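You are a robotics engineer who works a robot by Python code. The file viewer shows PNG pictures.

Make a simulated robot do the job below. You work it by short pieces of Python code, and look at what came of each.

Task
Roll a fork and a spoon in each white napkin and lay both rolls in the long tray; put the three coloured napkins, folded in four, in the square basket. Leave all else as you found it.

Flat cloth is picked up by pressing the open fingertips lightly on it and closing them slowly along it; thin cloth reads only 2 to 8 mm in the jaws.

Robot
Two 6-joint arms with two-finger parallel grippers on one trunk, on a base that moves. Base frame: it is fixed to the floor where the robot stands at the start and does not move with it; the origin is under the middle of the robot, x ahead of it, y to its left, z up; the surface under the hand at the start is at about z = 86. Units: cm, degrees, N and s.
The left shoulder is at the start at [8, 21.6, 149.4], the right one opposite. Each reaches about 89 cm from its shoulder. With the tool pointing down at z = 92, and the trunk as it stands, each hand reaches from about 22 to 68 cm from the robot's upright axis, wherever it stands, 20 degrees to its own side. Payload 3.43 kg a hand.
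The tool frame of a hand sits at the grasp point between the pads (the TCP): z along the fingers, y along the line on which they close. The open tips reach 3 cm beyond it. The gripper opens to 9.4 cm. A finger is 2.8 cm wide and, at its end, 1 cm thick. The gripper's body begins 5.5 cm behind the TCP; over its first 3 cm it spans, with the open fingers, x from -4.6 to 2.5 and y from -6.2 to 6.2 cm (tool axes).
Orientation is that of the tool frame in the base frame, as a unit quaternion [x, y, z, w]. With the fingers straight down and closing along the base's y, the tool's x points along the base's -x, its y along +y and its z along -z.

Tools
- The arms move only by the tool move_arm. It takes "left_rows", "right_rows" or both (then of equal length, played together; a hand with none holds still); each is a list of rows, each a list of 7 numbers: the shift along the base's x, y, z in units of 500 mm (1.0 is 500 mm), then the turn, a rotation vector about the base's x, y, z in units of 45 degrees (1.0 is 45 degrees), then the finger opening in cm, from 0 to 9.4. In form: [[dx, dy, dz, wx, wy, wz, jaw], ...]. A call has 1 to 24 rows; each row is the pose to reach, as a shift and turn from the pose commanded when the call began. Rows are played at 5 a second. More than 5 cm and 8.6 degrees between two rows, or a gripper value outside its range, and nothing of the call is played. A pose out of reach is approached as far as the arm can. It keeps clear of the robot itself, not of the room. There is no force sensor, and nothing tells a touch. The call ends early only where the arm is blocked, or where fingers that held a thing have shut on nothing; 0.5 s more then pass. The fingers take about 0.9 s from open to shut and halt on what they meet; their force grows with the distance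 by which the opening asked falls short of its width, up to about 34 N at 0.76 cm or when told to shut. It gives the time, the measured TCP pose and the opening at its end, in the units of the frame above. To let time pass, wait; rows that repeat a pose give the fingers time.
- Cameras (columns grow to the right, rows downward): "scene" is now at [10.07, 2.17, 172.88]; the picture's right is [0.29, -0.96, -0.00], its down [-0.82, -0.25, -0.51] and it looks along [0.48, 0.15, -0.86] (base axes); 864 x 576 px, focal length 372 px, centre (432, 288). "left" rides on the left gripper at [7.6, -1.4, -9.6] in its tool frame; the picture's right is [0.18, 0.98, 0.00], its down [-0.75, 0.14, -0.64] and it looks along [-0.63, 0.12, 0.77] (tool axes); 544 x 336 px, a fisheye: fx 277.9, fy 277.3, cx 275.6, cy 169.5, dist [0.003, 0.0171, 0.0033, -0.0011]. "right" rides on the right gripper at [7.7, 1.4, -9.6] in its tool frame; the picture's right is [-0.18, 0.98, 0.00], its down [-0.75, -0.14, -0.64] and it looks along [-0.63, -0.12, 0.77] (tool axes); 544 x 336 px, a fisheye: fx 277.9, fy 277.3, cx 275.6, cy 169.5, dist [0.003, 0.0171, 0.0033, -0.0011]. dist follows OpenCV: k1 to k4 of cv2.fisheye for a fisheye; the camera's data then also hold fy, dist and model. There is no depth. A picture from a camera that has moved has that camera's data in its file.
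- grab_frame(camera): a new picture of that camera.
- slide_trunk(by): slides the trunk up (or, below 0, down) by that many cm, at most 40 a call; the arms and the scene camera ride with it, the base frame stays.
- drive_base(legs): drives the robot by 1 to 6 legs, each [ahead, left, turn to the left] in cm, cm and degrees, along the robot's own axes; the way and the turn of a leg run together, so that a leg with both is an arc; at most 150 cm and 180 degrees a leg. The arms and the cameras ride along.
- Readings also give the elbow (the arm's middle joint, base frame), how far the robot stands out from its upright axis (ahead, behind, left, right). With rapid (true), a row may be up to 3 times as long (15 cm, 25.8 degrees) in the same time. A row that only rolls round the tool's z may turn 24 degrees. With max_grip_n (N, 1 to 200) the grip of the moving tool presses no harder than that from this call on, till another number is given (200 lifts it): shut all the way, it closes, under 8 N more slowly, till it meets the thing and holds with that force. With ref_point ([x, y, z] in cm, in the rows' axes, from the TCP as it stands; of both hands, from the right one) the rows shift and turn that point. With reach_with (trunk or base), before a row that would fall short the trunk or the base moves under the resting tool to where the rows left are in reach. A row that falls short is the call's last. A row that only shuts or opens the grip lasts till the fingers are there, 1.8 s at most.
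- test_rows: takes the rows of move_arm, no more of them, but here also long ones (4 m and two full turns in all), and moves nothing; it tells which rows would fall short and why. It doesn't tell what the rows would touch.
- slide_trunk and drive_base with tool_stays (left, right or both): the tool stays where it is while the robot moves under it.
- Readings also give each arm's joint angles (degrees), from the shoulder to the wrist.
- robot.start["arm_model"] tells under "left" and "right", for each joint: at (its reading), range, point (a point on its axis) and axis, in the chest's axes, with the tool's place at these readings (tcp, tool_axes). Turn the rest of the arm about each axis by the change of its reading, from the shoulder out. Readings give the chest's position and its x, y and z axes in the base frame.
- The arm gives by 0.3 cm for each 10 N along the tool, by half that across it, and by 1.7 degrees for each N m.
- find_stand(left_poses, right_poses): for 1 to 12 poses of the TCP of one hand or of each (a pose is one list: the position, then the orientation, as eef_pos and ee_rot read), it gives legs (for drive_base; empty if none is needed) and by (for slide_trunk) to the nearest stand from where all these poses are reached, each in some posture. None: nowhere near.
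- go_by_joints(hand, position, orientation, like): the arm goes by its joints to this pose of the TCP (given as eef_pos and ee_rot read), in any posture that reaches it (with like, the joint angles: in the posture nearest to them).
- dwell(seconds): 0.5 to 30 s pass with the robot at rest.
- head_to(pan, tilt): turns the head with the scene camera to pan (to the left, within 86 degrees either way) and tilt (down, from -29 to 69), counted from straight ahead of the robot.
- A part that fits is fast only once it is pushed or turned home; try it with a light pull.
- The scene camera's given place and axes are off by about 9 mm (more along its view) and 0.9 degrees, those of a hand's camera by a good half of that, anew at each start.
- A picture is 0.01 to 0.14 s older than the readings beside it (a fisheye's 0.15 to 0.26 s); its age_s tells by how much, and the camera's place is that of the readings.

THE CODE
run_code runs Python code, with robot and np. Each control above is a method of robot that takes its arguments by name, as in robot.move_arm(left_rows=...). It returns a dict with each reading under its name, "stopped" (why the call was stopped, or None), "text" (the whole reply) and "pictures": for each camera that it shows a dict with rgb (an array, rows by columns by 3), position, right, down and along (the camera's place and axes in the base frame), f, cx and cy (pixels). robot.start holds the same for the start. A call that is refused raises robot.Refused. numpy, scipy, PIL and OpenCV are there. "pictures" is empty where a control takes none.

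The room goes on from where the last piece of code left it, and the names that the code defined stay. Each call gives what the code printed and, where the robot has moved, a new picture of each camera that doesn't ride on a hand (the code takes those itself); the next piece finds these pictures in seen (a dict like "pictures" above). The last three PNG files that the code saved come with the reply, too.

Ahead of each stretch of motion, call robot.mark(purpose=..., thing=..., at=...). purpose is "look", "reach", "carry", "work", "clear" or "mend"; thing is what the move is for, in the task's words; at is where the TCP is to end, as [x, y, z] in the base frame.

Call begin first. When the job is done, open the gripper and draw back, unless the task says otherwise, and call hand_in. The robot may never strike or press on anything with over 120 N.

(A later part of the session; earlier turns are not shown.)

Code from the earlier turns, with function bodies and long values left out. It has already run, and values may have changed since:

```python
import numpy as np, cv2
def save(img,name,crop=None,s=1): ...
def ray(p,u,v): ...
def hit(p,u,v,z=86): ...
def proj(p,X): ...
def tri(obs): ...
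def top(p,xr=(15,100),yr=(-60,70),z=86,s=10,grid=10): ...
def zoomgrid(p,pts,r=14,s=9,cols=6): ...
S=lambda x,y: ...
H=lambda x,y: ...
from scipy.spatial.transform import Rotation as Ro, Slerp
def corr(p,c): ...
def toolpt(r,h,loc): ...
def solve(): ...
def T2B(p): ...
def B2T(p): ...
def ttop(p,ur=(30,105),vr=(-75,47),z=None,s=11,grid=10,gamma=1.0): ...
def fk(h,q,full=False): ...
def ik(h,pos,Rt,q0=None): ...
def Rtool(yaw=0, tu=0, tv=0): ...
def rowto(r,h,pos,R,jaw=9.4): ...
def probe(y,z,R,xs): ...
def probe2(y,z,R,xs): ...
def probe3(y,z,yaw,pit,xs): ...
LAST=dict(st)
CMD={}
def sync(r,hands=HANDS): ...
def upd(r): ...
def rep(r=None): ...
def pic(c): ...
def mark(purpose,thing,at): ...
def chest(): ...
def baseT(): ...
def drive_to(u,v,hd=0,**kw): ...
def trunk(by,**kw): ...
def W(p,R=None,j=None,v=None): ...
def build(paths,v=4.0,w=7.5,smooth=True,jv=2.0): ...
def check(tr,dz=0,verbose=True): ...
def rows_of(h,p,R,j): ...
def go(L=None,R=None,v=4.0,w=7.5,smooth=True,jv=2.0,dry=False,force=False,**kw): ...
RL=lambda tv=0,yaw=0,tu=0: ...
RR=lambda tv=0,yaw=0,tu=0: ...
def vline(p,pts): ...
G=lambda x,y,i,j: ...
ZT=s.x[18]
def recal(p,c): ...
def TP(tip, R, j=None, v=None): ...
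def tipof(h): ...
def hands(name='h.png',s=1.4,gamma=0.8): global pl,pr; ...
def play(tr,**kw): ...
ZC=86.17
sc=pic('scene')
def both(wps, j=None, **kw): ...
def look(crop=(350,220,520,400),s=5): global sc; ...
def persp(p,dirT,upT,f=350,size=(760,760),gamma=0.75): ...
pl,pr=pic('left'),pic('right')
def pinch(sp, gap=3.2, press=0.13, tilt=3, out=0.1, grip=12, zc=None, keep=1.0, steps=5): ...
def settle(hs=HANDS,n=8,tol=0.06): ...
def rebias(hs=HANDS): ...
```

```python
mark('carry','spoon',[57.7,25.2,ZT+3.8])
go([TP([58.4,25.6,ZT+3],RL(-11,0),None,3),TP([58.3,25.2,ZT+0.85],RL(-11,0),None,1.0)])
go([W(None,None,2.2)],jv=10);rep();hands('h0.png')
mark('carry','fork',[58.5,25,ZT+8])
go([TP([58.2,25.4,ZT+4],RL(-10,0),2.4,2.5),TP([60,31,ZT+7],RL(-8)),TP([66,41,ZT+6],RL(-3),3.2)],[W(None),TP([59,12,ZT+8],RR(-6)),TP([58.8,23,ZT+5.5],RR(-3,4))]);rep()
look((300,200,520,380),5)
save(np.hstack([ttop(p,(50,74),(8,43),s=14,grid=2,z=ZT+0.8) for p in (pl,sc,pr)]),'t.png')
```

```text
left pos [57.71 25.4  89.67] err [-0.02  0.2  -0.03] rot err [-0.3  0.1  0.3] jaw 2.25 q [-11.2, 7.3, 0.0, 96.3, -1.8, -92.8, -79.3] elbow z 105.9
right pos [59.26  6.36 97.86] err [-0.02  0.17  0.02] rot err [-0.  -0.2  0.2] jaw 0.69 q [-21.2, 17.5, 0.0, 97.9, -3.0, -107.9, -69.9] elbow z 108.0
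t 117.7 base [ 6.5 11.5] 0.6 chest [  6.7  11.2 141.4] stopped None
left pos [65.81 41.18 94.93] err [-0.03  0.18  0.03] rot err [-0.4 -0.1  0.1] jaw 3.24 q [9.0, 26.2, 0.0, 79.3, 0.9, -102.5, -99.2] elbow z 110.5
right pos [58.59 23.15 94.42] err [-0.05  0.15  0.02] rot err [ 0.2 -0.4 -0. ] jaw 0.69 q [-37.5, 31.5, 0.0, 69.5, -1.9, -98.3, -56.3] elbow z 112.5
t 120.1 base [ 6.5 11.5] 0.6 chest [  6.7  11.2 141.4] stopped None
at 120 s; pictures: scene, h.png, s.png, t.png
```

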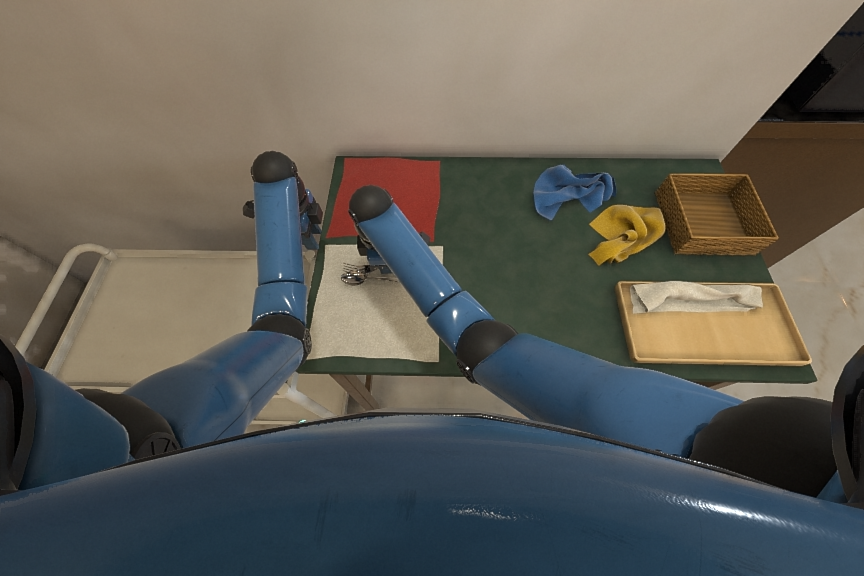

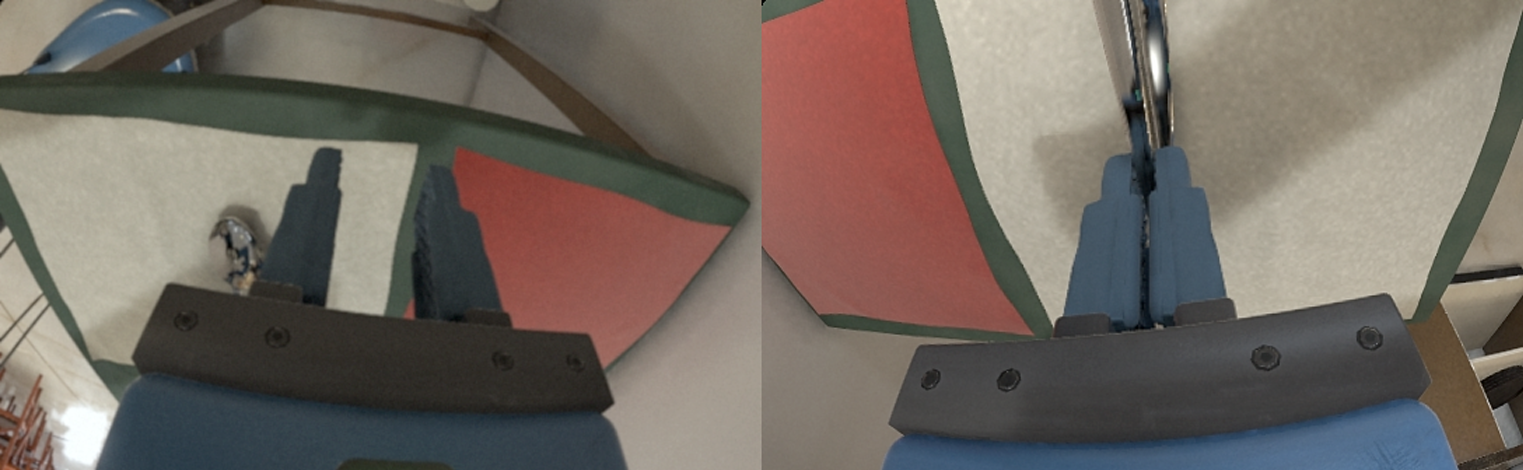

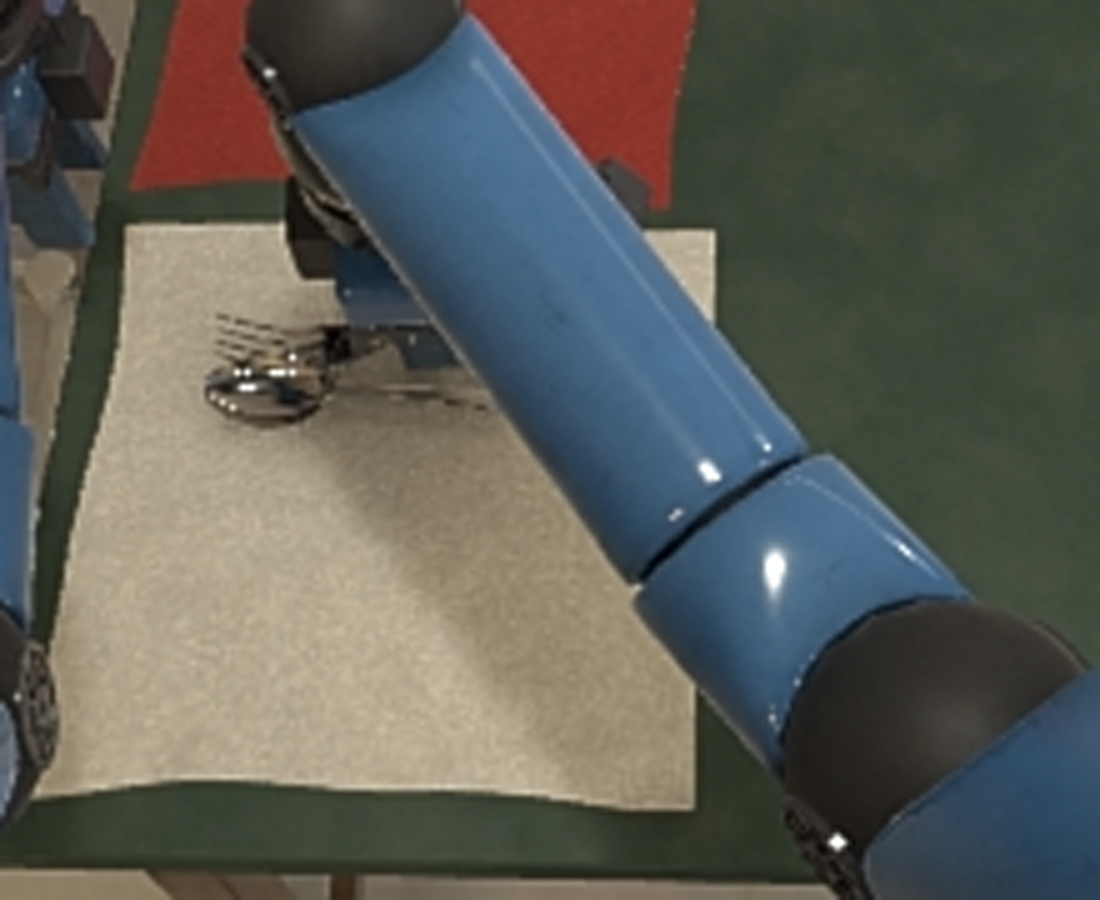

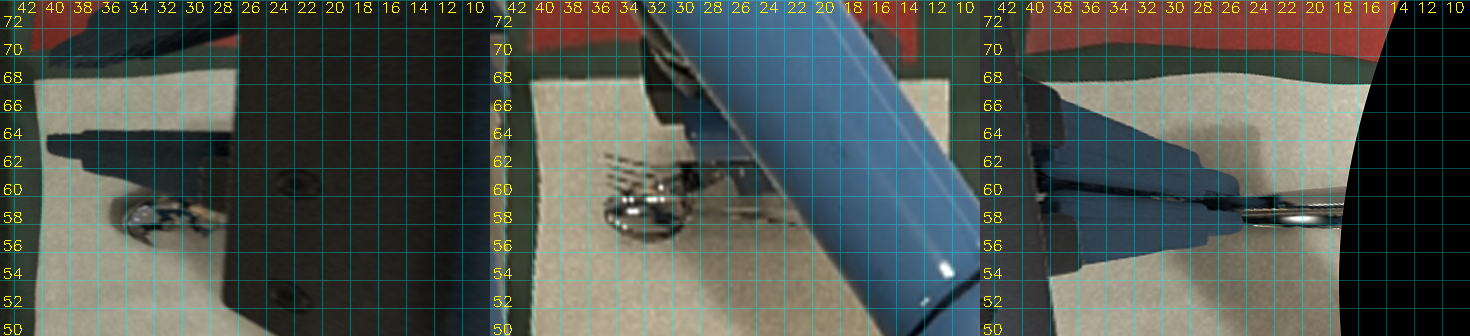

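```python
rebias()
go(None,[TP([58.8,24.7,ZT+3.6],RR(-3,4.5),None,2),TP([58.8,24.8,ZT+2.45],RR(-3,4.5),None,1.0)])
go(None,[W(None,None,2.0)],jv=10)
mark('reach','white napkin',[67,12.8,ZT+7])
go([W(None),TP([67,38.5,ZT+5],RL(-1),2.8),TP([67.4,37.8,ZT+3.5],RL(0),2.8)],[TP([59,24.5,ZT+5.3],RR(-3,4),2.3,2.5),TP([64,17,ZT+5.5],RR(-1),2.8),TP([67.2,12.6,ZT+3.5],RR(0),2.8)]);rep()
look((300,200,520,380),5)
save(np.hstack([ttop(pl,(52,74),(26,44),s=26,grid=2,z=ZT+0.25),ttop(sc,(52,74),(15,35),s=26,grid=2,z=ZT+0.25),ttop(pr,(52,74),(7,25),s=26,grid=2,z=ZT+0.25)]),'t.png')
```

```text
left pos [67.36 37.75 92.4 ] err [-0.04 -0.05 -0.  ] rot err [-0.  -0.3  0.1] jaw 2.94 q [4.7, 29.5, 0.0, 69.4, 0.0, -98.6, -95.2] elbow z 111.7
right pos [67.21 12.59 92.46] err [ 0.01 -0.01  0.06] rot err [ 0.1 -0.1 -0. ] jaw 2.67 q [-23.0, 37.7, 0.0, 55.3, 0.1, -92.8, -66.5] elbow z 115.0
t 123.5 base [ 6.5 11.5] 0.6 chest [  6.7  11.2 141.4] stopped None
at 124 s; pictures: scene, h.png, s.png, t.png
```

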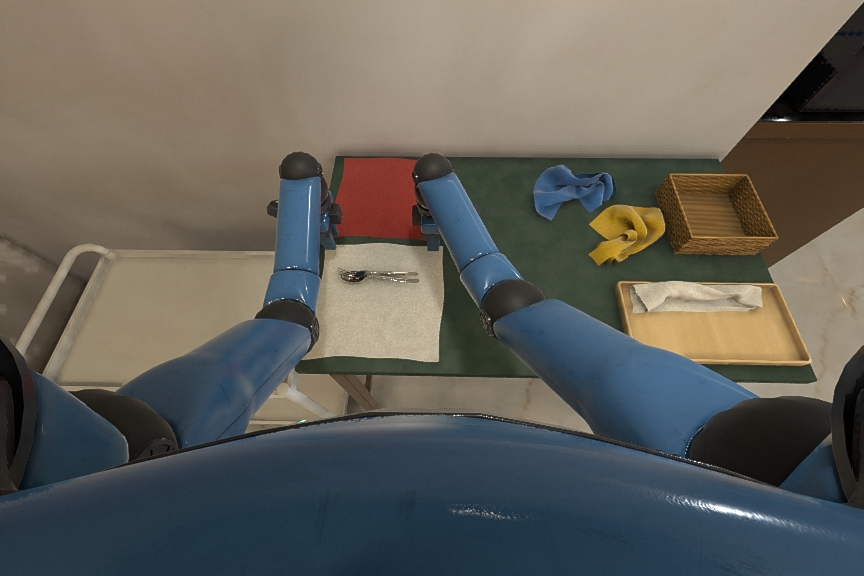

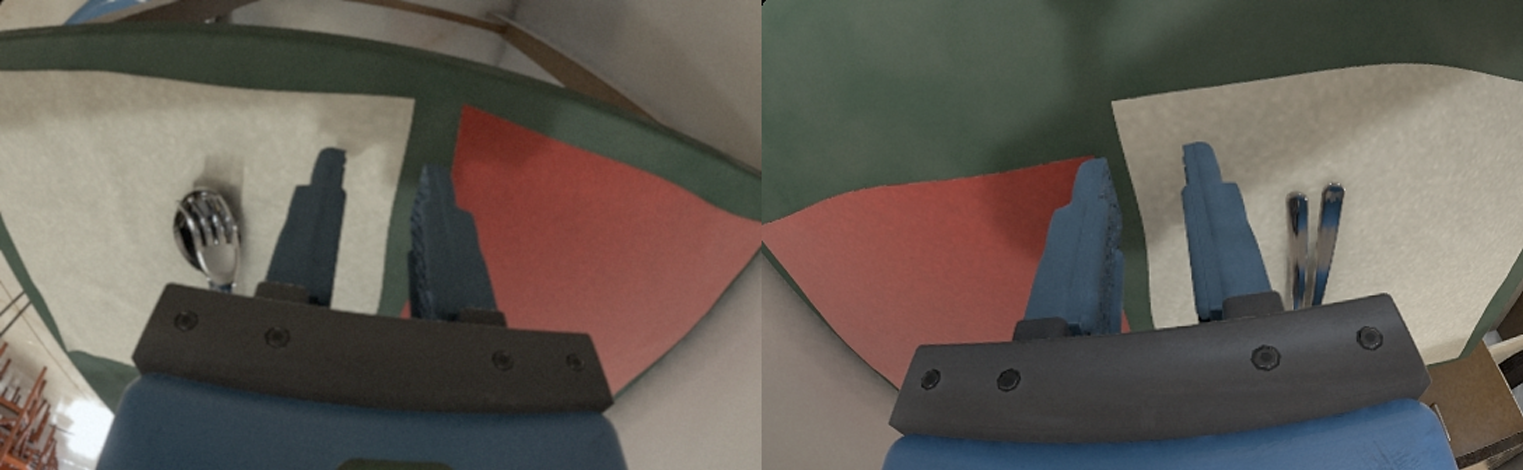

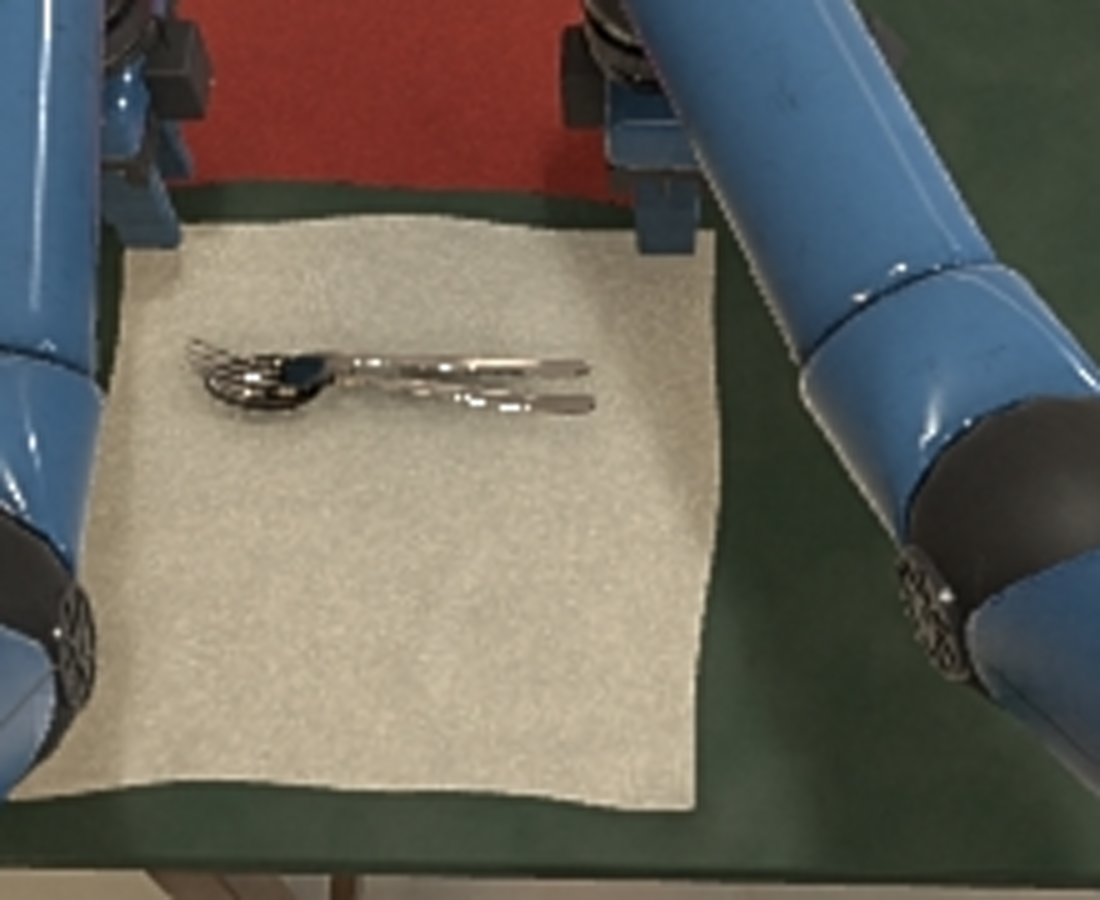

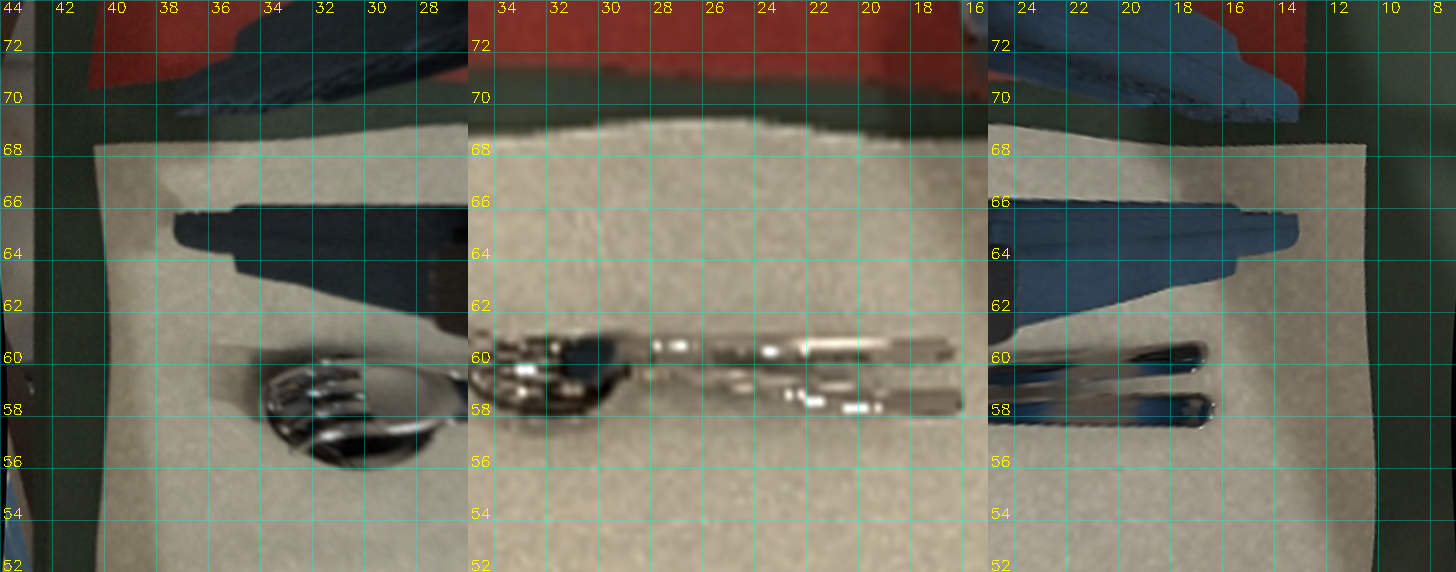

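```python
def pinch(sp,gap=2.8,press=0.13,tilt=3,out=0.1,grip=12,zc=None,keep=1.0,pics=False):
    A={};B={}
    for h,(e,n,yaw) in sp.items():
        e=np.array(e,float);n=np.array(n,float);n/=np.linalg.norm(n);z=(ZC if zc is None else zc)
        R=Ro.from_rotvec(np.radians(tilt)*np.array([n[1],-n[0],0]))*Rtool(yaw)
        c=e+n*(gap/2-out);dz=np.sin(np.radians(tilt))*gap/2
        A[h]=[TP([*c,z+1.2],R,gap,2.5),TP([*c,z-press-dz],R,gap,0.7)]
        B[h]=TP([*(c+n*keep*(gap-0.2)/2),z-press],R,0)
    go(A.get('left'),A.get('right'),max_grip_n=grip)
    for k in range(4):
        if max(abs(LAST[h+'_opening']-gap) for h in sp)<0.35: break
        print('jaw late',[LAST[h+'_opening'] for h in sp]);upd(robot.dwell(seconds=0.5))
    print('touch',[(B2T(LAST[h+'_eef_pos'])-CMD[h][0]).round(2) for h in sp])
    if pics: hands('h0.png')
    n=int(np.ceil(gap/0.25))+1;tr={}
    for h in sp:
        a=np.linspace(0,1,n+1)[1:,None];tr[h]=(CMD[h][0]+a*(B[h][0]-CMD[h][0]),Ro.concatenate([B[h][1]]*n),np.zeros(n))
    play(tr)
    if max(LAST[h+'_opening'] for h in sp)>0.35: settle(list(sp))
    rep()
VL,VR=37.9,12.8
pinch({'left':((68.45,VL),(-1,0),-90),'right':((68.4,VR),(-1,0),90)},pics=True)
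look((300,200,520,380),5)
```

```text
touch [array([-0.07, -0.03,  0.15]), array([0.03, 0.03, 0.28])]
left pos [66.04 37.84 89.1 ] err [ 0.03 -0.06  0.06] rot err [ 0.1 -0.1  0.1] jaw 0.21 q [4.8, 29.3, 0.0, 63.7, -0.3, -95.9, -95.3] elbow z 111.6
right pos [66.01 12.82 89.18] err [0.06 0.02 0.14] rot err [-0.  -0.3 -0. ] jaw 0.0 q [-23.3, 38.6, 0.0, 47.7, 1.1, -88.8, -66.1] elbow z 115.4
t 127.7 base [ 6.5 11.5] 0.6 chest [  6.7  11.2 141.4] stopped None
at 128 s; pictures: scene, h0.png, h.png, s.png
```

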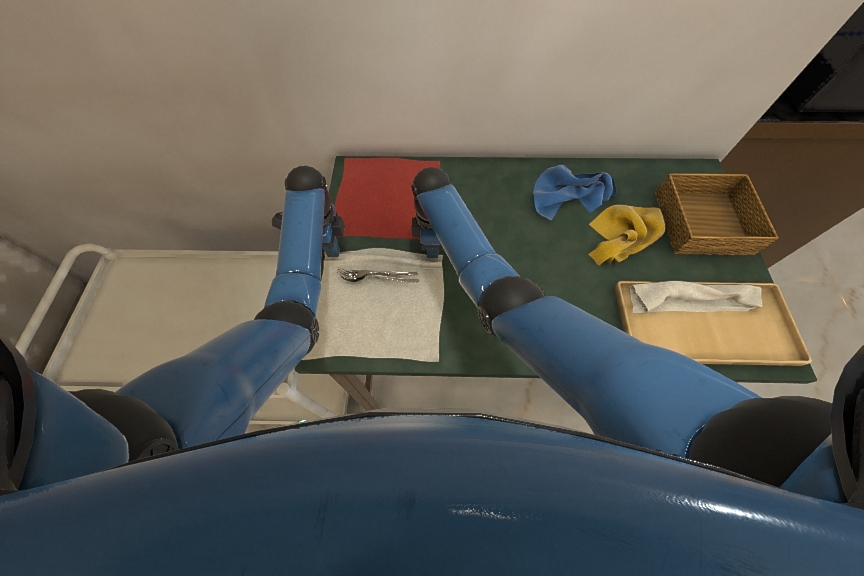

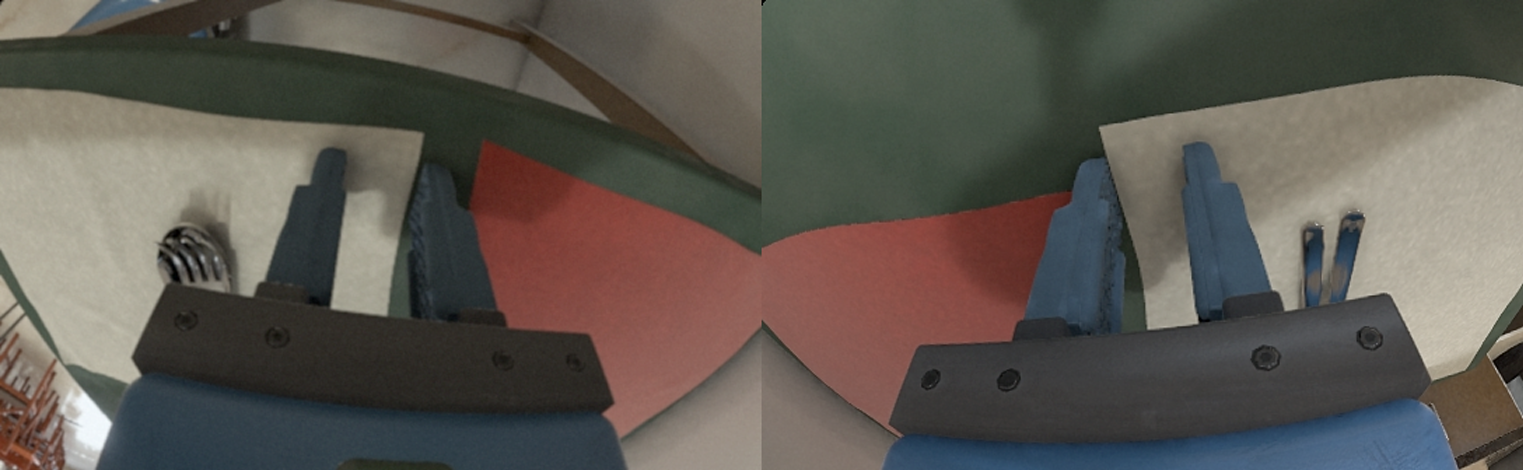

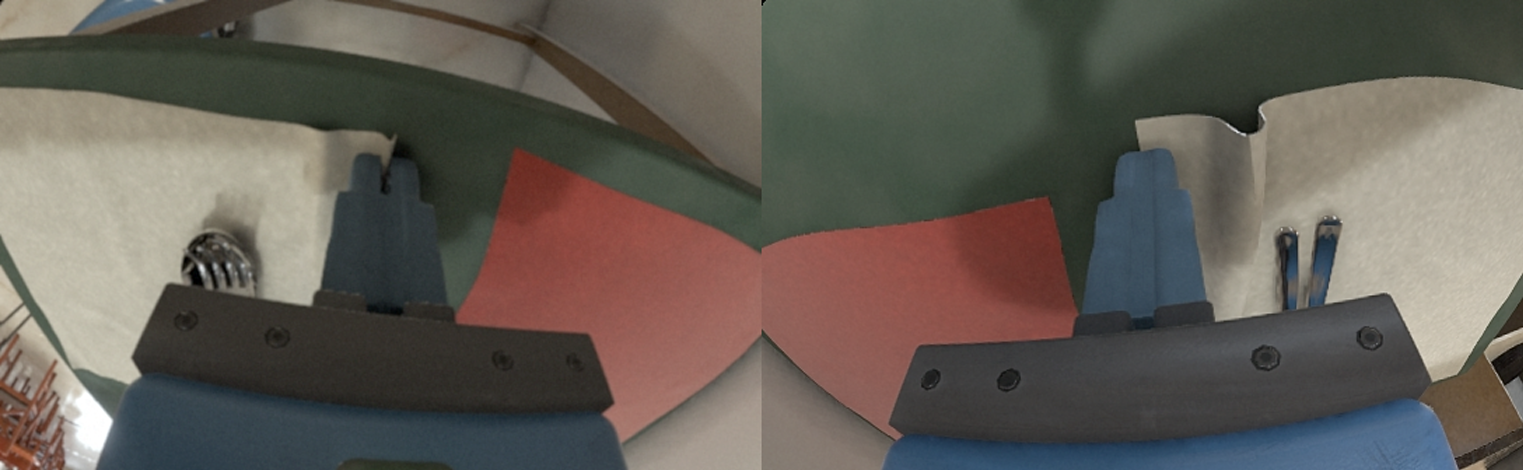

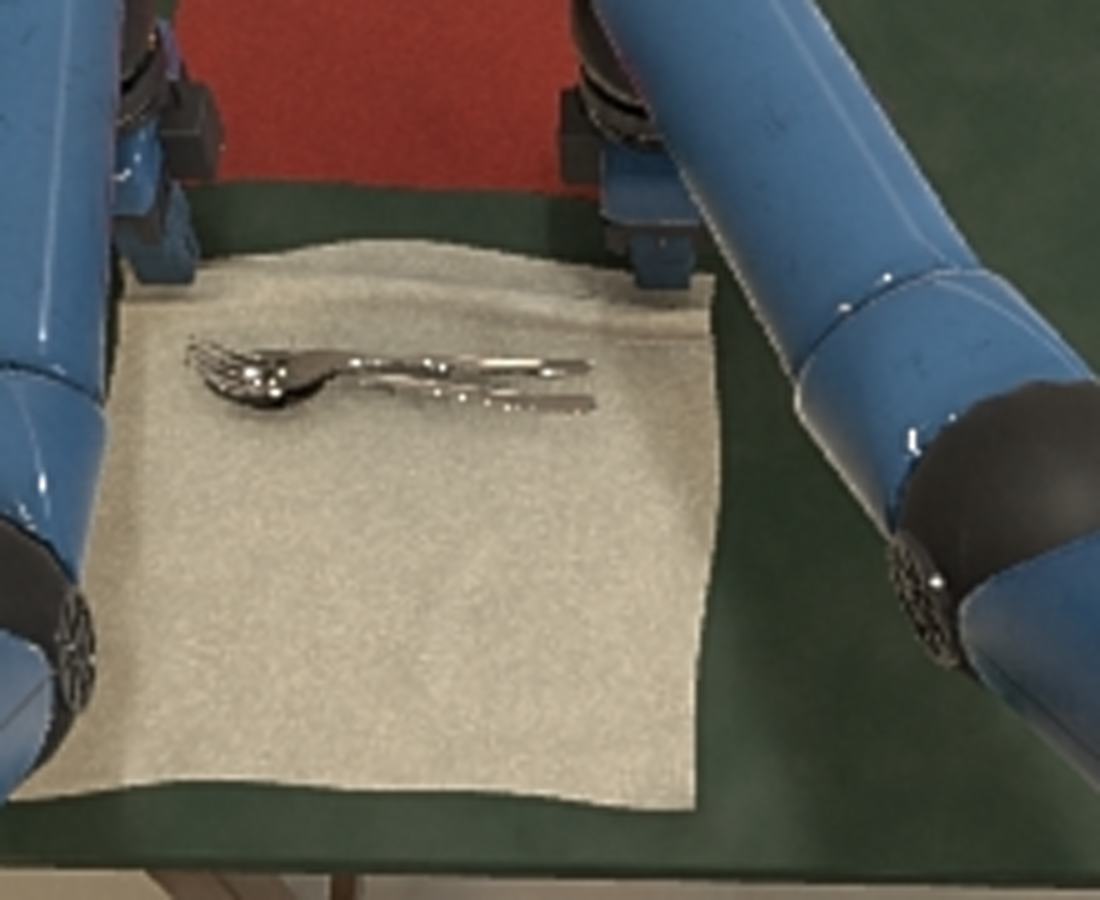

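```python
mark('mend','white napkin',[67,VR,ZC+3])
go(None,[TP([67.9,VR,ZC-0.08],RR(0),0,0.8),TP([67.6,VR,ZC+1.2],RR(0),2.8,1.5)],smooth=False,jv=3);rep();hands()
save(ttop(pr,(58,74),(7,25),s=40,grid=1,z=ZT+0.25),'t.png')
```

```text
left pos [66.   37.83 89.09] err [-0.01 -0.07  0.05] rot err [0.2 0.  0.1] jaw 0.21 q [4.8, 29.1, 0.0, 64.0, -0.3, -96.0, -95.3] elbow z 111.6
right pos [67.64 12.79 90.42] err [ 0.04 -0.01  0.05] rot err [ 0.2 -0.  -0. ] jaw 2.79 q [-23.0, 39.6, 0.0, 48.2, 0.1, -87.8, -66.4] elbow z 115.9
t 129.4 base [ 6.5 11.5] 0.6 chest [  6.7  11.2 141.4] stopped None
at 129 s; pictures: scene, h.png, t.png
```

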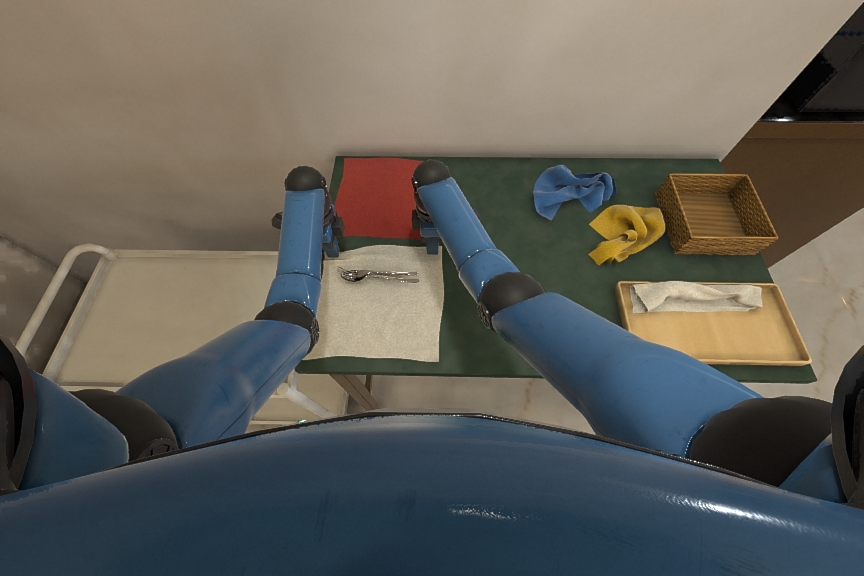

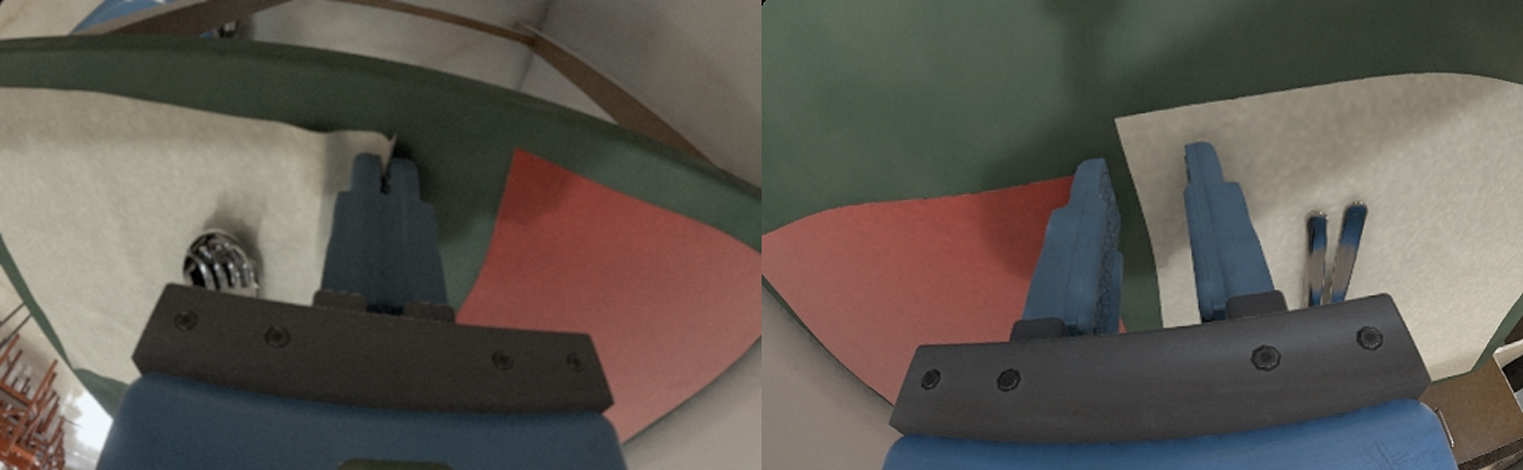

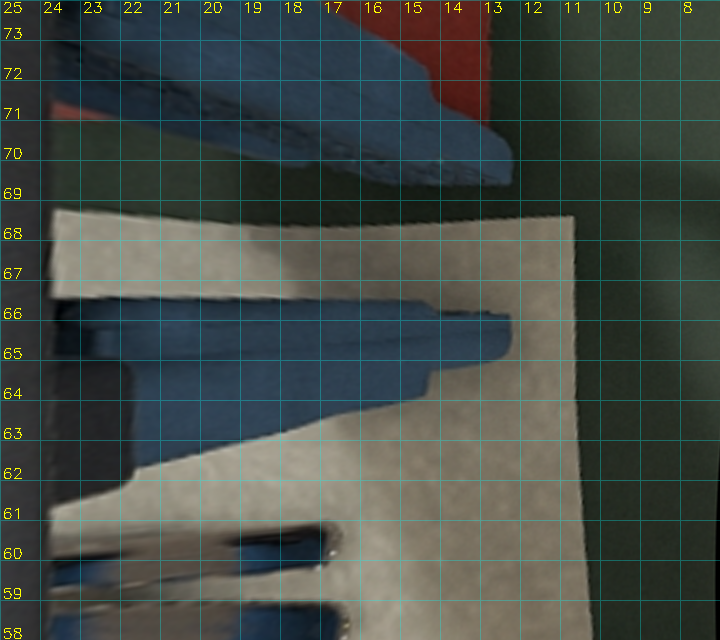

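```python
pinch({'right':((68.5,VR),(-1,0),90)},tilt=0,out=-0.3,press=0.15);hands('h0.png')
if min(LAST['left_opening'],LAST['right_opening'])>0.1:
    mark('work','white napkin',[59,VL,ZT+9])
    both([((65.6,65.4),2.8,-4),((63.3,63.1),5.2,-12),(60,5.8,-22)],v=1.3,w=10);rep();look((300,200,520,380),5)
```

```text
touch [array([0.06, 0.03, 0.17])]
left pos [65.97 37.84 89.1 ] err [-0.04 -0.06  0.06] rot err [ 0.1 -0.1  0.1] jaw 0.21 q [4.8, 29.2, 0.0, 63.9, -0.3, -96.0, -95.3] elbow z 111.6
right pos [65.54 12.83 89.19] err [0.04 0.03 0.17] rot err [-0.  -0.3  0.1] jaw 0.21 q [-24.0, 35.1, 0.0, 54.0, -0.2, -88.8, -65.6] elbow z 113.9
t 133.1 base [ 6.5 11.5] 0.6 chest [  6.7  11.2 141.4] stopped None
left pos [58.84 37.84 94.51] err [-0.03 -0.06  0.03] rot err [-0.1  0.1  0.1] jaw 0.21 q [7.2, 3.8, 0.0, 107.4, 3.0, -89.5, -97.1] elbow z 105.5
right pos [58.89 12.82 94.52] err [0.01 0.02 0.04] rot err [-0.2  0.1  0.1] jaw 0.21 q [-31.9, 13.0, 0.0, 95.6, -11.7, -89.9, -59.6] elbow z 106.9
t 135.3 base [ 6.5 11.5] 0.6 chest [  6.7  11.2 141.4] stopped None
at 135 s; pictures: scene, h0.png, h.png, s.png
```

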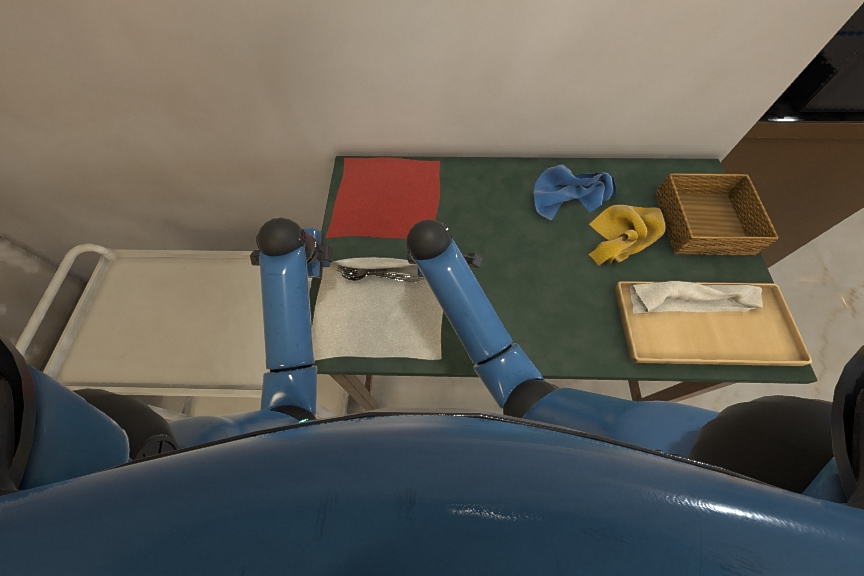

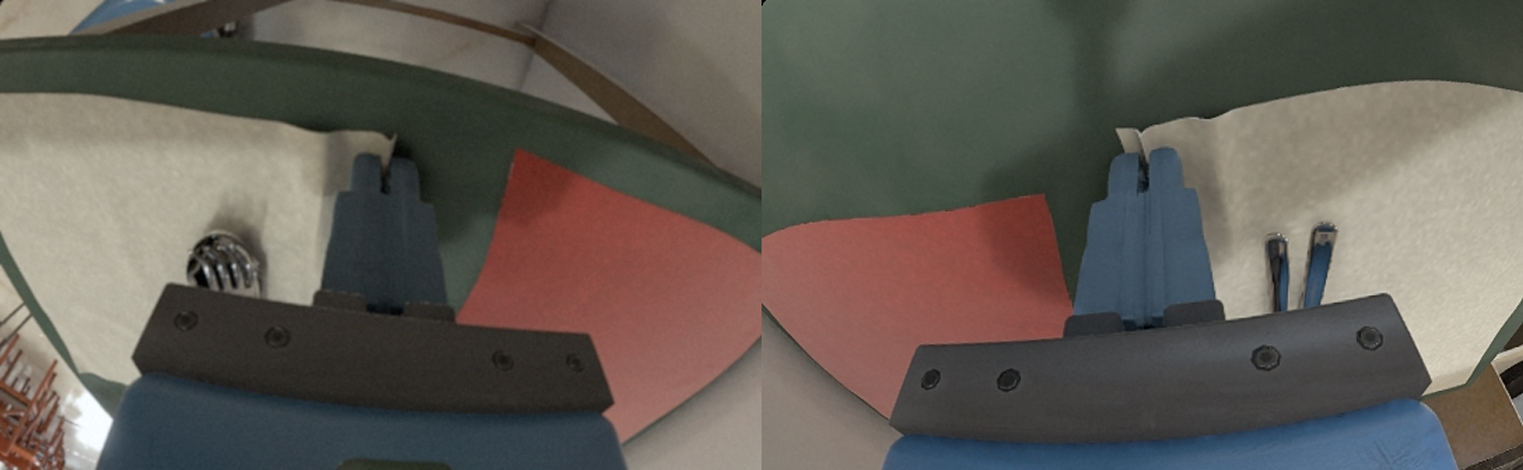

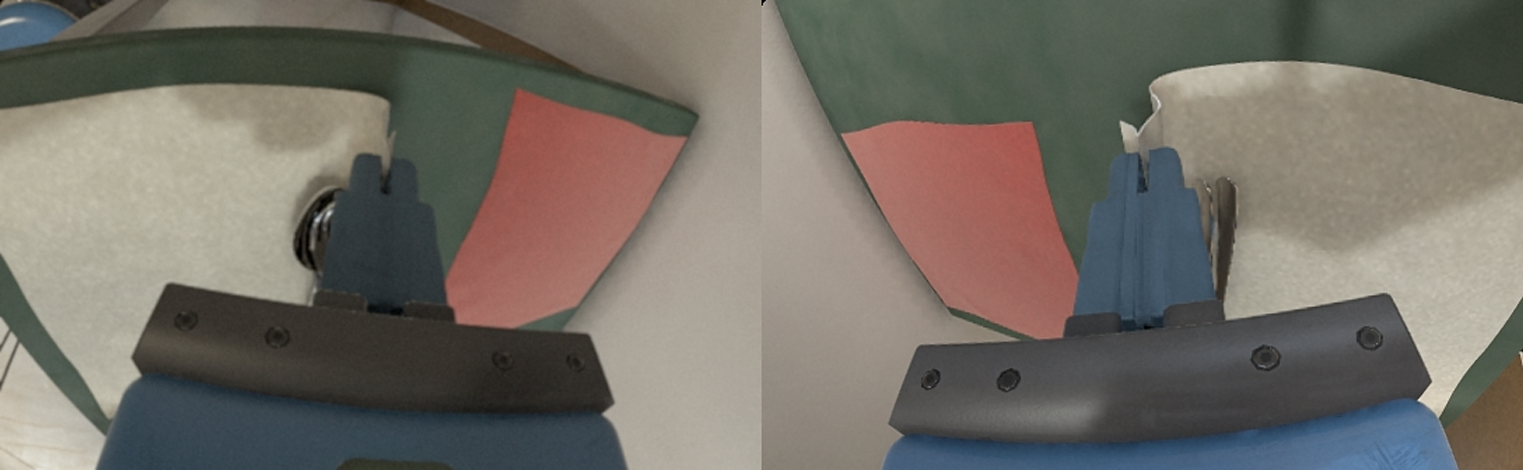

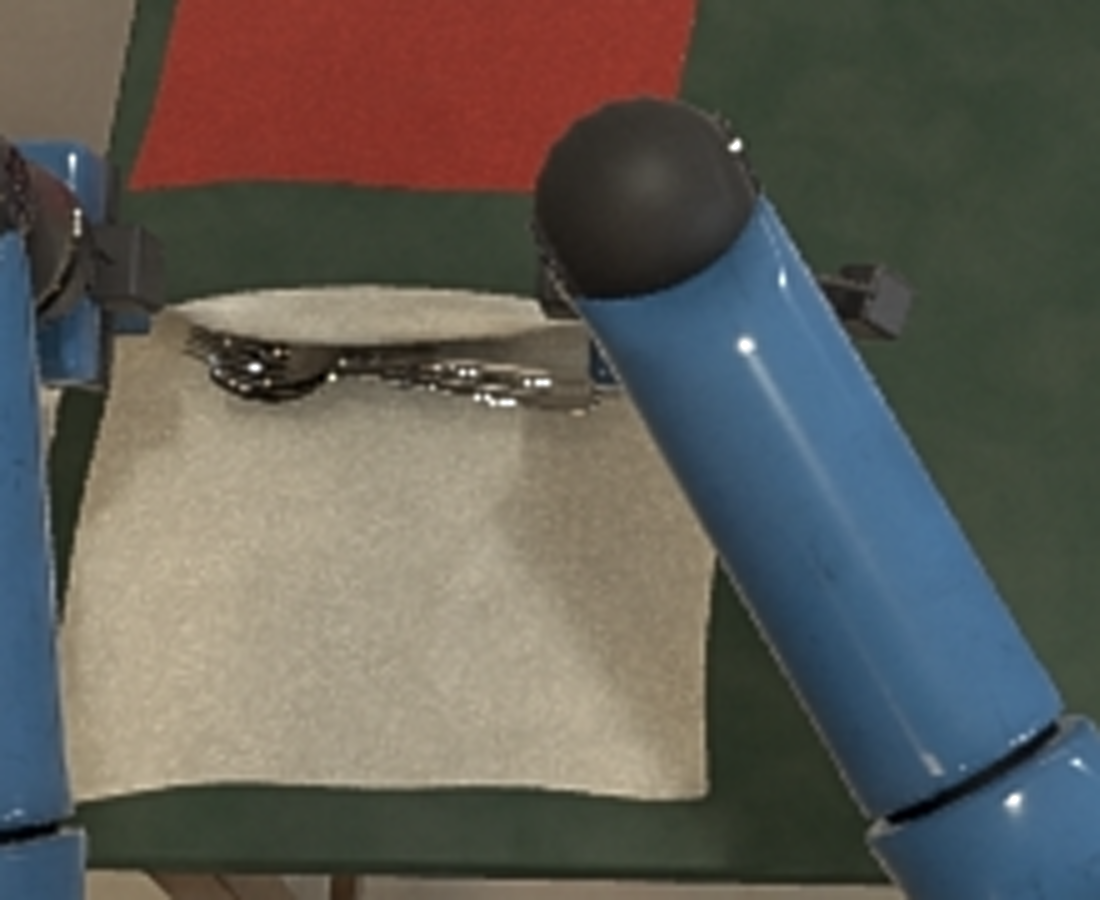

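```python
both([(57.4,3.9,-33),(56.1,1.4,-40)],v=1.3,w=10);rep();sc=pic('scene');save(sc,'s0.png',(300,200,520,380),5)
both([(56.1,1.45,-40,1.8)],jv=10)
mark('reach','white napkin',[40,VL,ZT+7])
both([(54.3,1.8,-38,1.9,1.2),(51,4.5,-28,2.8,2.5),(41,3.5,-3,2.8,3.5)]);rep();look((280,200,500,390),5)
save(np.hstack([ttop(pl,(34,66),(26,44),s=24,grid=2,z=ZT+0.2),ttop(sc,(34,66),(12,38),s=24,grid=2,z=ZT+0.2),ttop(pr,(34,66),(7,25),s=24,grid=2,z=ZT+0.2)]),'t.png')
```

```text
left pos [54.13 37.87 89.6 ] err [-0.04 -0.03 -0.  ] rot err [-0.1 -0.   0. ] jaw 0.21 q [10.2, -13.7, 0.0, 110.3, 8.3, -57.4, -102.7] elbow z 105.3
right pos [54.2  12.85 89.61] err [0.03 0.05 0.01] rot err [-0.1 -0.1 -0.1] jaw 0.21 q [-41.0, -1.2, 0.0, 98.2, -27.7, -67.5, -44.5] elbow z 105.1
t 137.0 base [ 6.5 11.5] 0.6 chest [  6.6  11.2 141.4] stopped None
left pos [40.83 37.9  92.37] err [-0.01 -0.   -0.03] rot err [-0.3 -0.2  0.2] jaw 2.82 q [10.9, -14.3, 0.0, 124.5, 1.0, -107.1, -101.0] elbow z 105.4
right pos [40.86 12.82 92.41] err [0.02 0.02 0.01] rot err [-0.3 -0.1 -0. ] jaw 2.82 q [-42.4, -1.2, 0.0, 111.9, -2.4, -108.7, -47.8] elbow z 105.1
t 140.3 base [ 6.5 11.5] 0.6 chest [  6.7  11.2 141.4] stopped None
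at 140 s; pictures: scene, h.png, s.png, t.png
```

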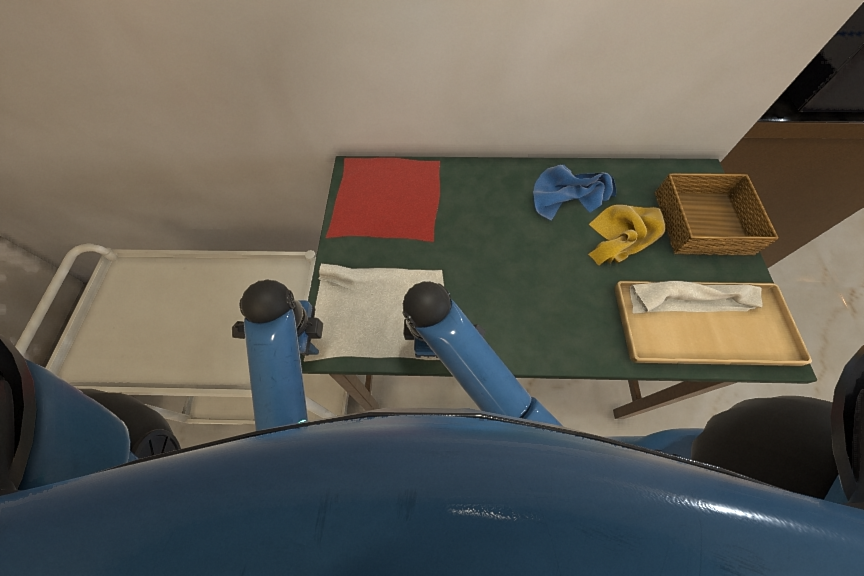

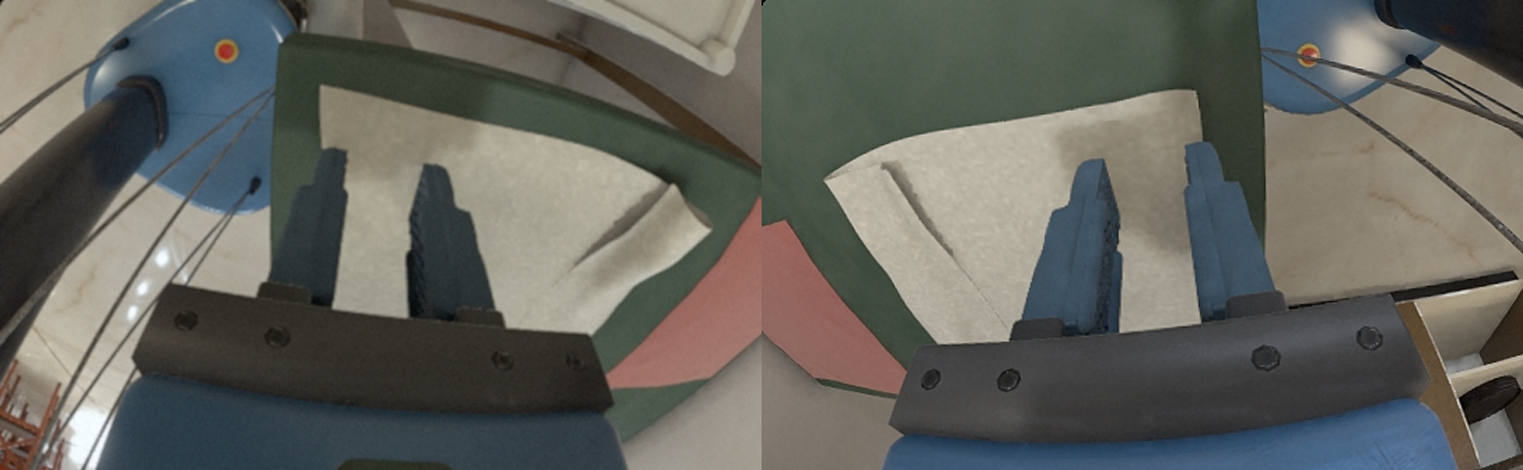

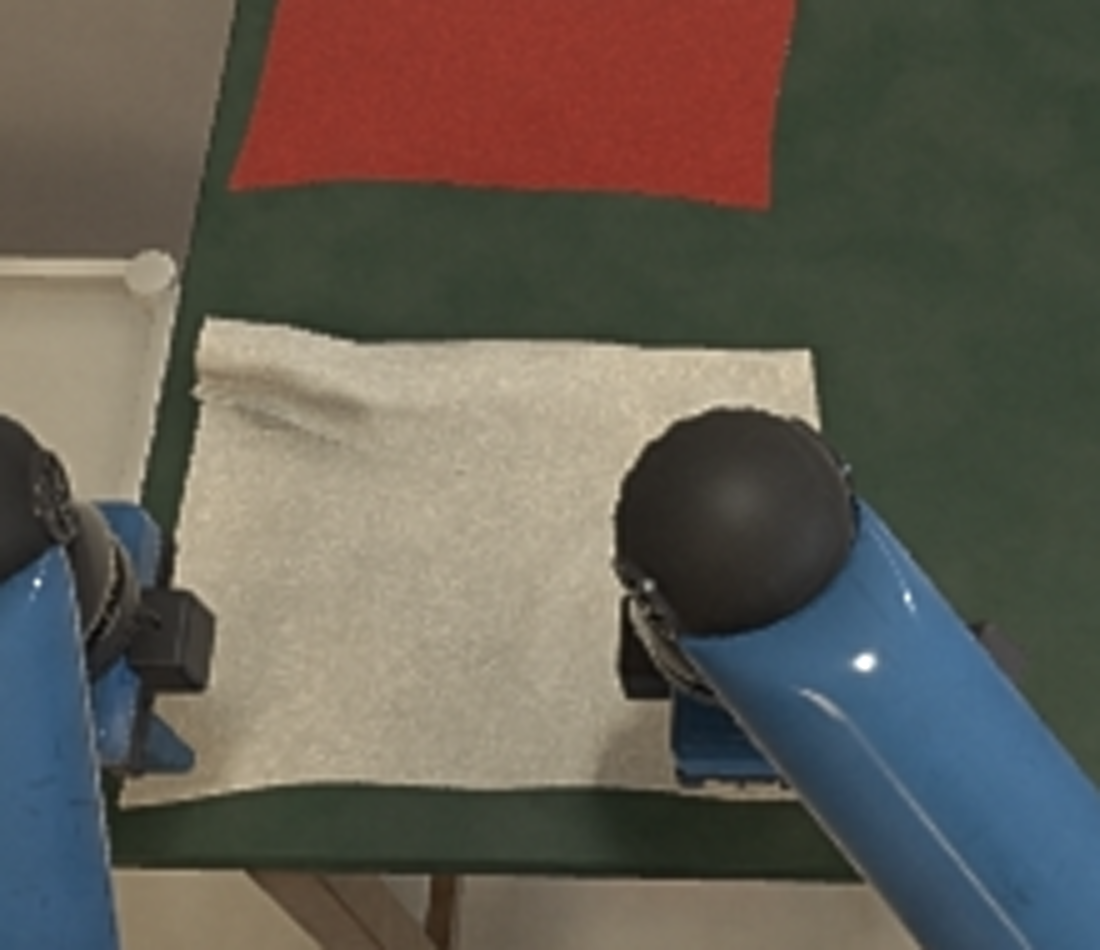

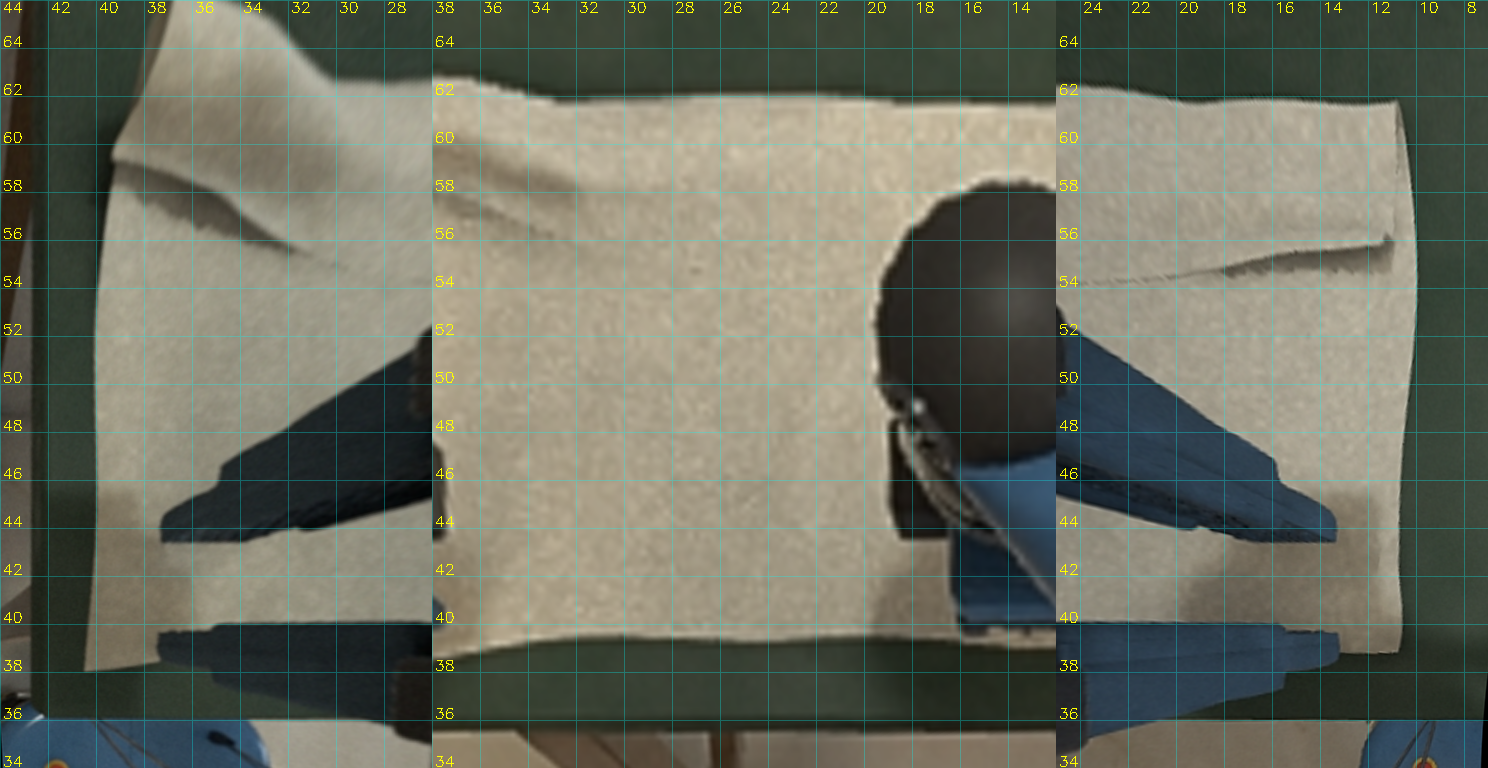

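```python
VL,VR=38.0,13.2
pinch({'left':((38.4,VL),(1,0),-90),'right':((38.9,VR),(1,0),90)},tilt=0,out=-0.2,press=0.15);hands('h0.png')
if min(LAST['left_opening'],LAST['right_opening'])>0.1:
    mark('work','white napkin',[67,VL,ZT+4])
    both([((42,42.4),4.5,-5),((46.5,46.7),10.2,-12),(55.3,13.0,-13),(62.5,9.8,-5),(66,5,2),((67.2,67.0),1.8,2),((67.7,67.4),0.65,0)],v=2.2,w=9);rep();look((280,200,500,390),5)
```

```text
touch [array([-0.02,  0.01,  0.1 ]), array([0.02, 0.03, 0.15])]
left pos [41.14 37.94 89.12] err [-0.16 -0.06  0.1 ] rot err [-0.  -0.2  0.2] jaw 0.21 q [10.2, -13.0, 0.0, 117.4, 0.1, -104.3, -100.6] elbow z 105.3
right pos [41.75 13.26 89.17] err [-0.05  0.06  0.15] rot err [ 0.1  0.1 -0.1] jaw 0.21 q [-40.6, 0.5, 0.0, 104.1, 0.1, -104.6, -48.7] elbow z 105.2
t 144.0 base [ 6.5 11.5] 0.6 chest [  6.6  11.2 141.4] stopped None
left pos [67.71 38.   89.57] err [0.01 0.   0.02] rot err [-0.2 -0.1  0.2] jaw 0.21 q [5.0, 30.4, 0.0, 62.7, 0.2, -93.0, -95.3] elbow z 112.0
right pos [67.39 13.2  89.57] err [-0.01 -0.    0.02] rot err [-0.2  0.1 -0. ] jaw 0.21 q [-23.6, 40.0, 0.0, 45.8, -0.2, -86.0, -65.9] elbow z 116.1
t 148.3 base [ 6.5 11.5] 0.6 chest [  6.7  11.2 141.4] stopped None
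at 148 s; pictures: scene, h0.png, h.png, s.png
```

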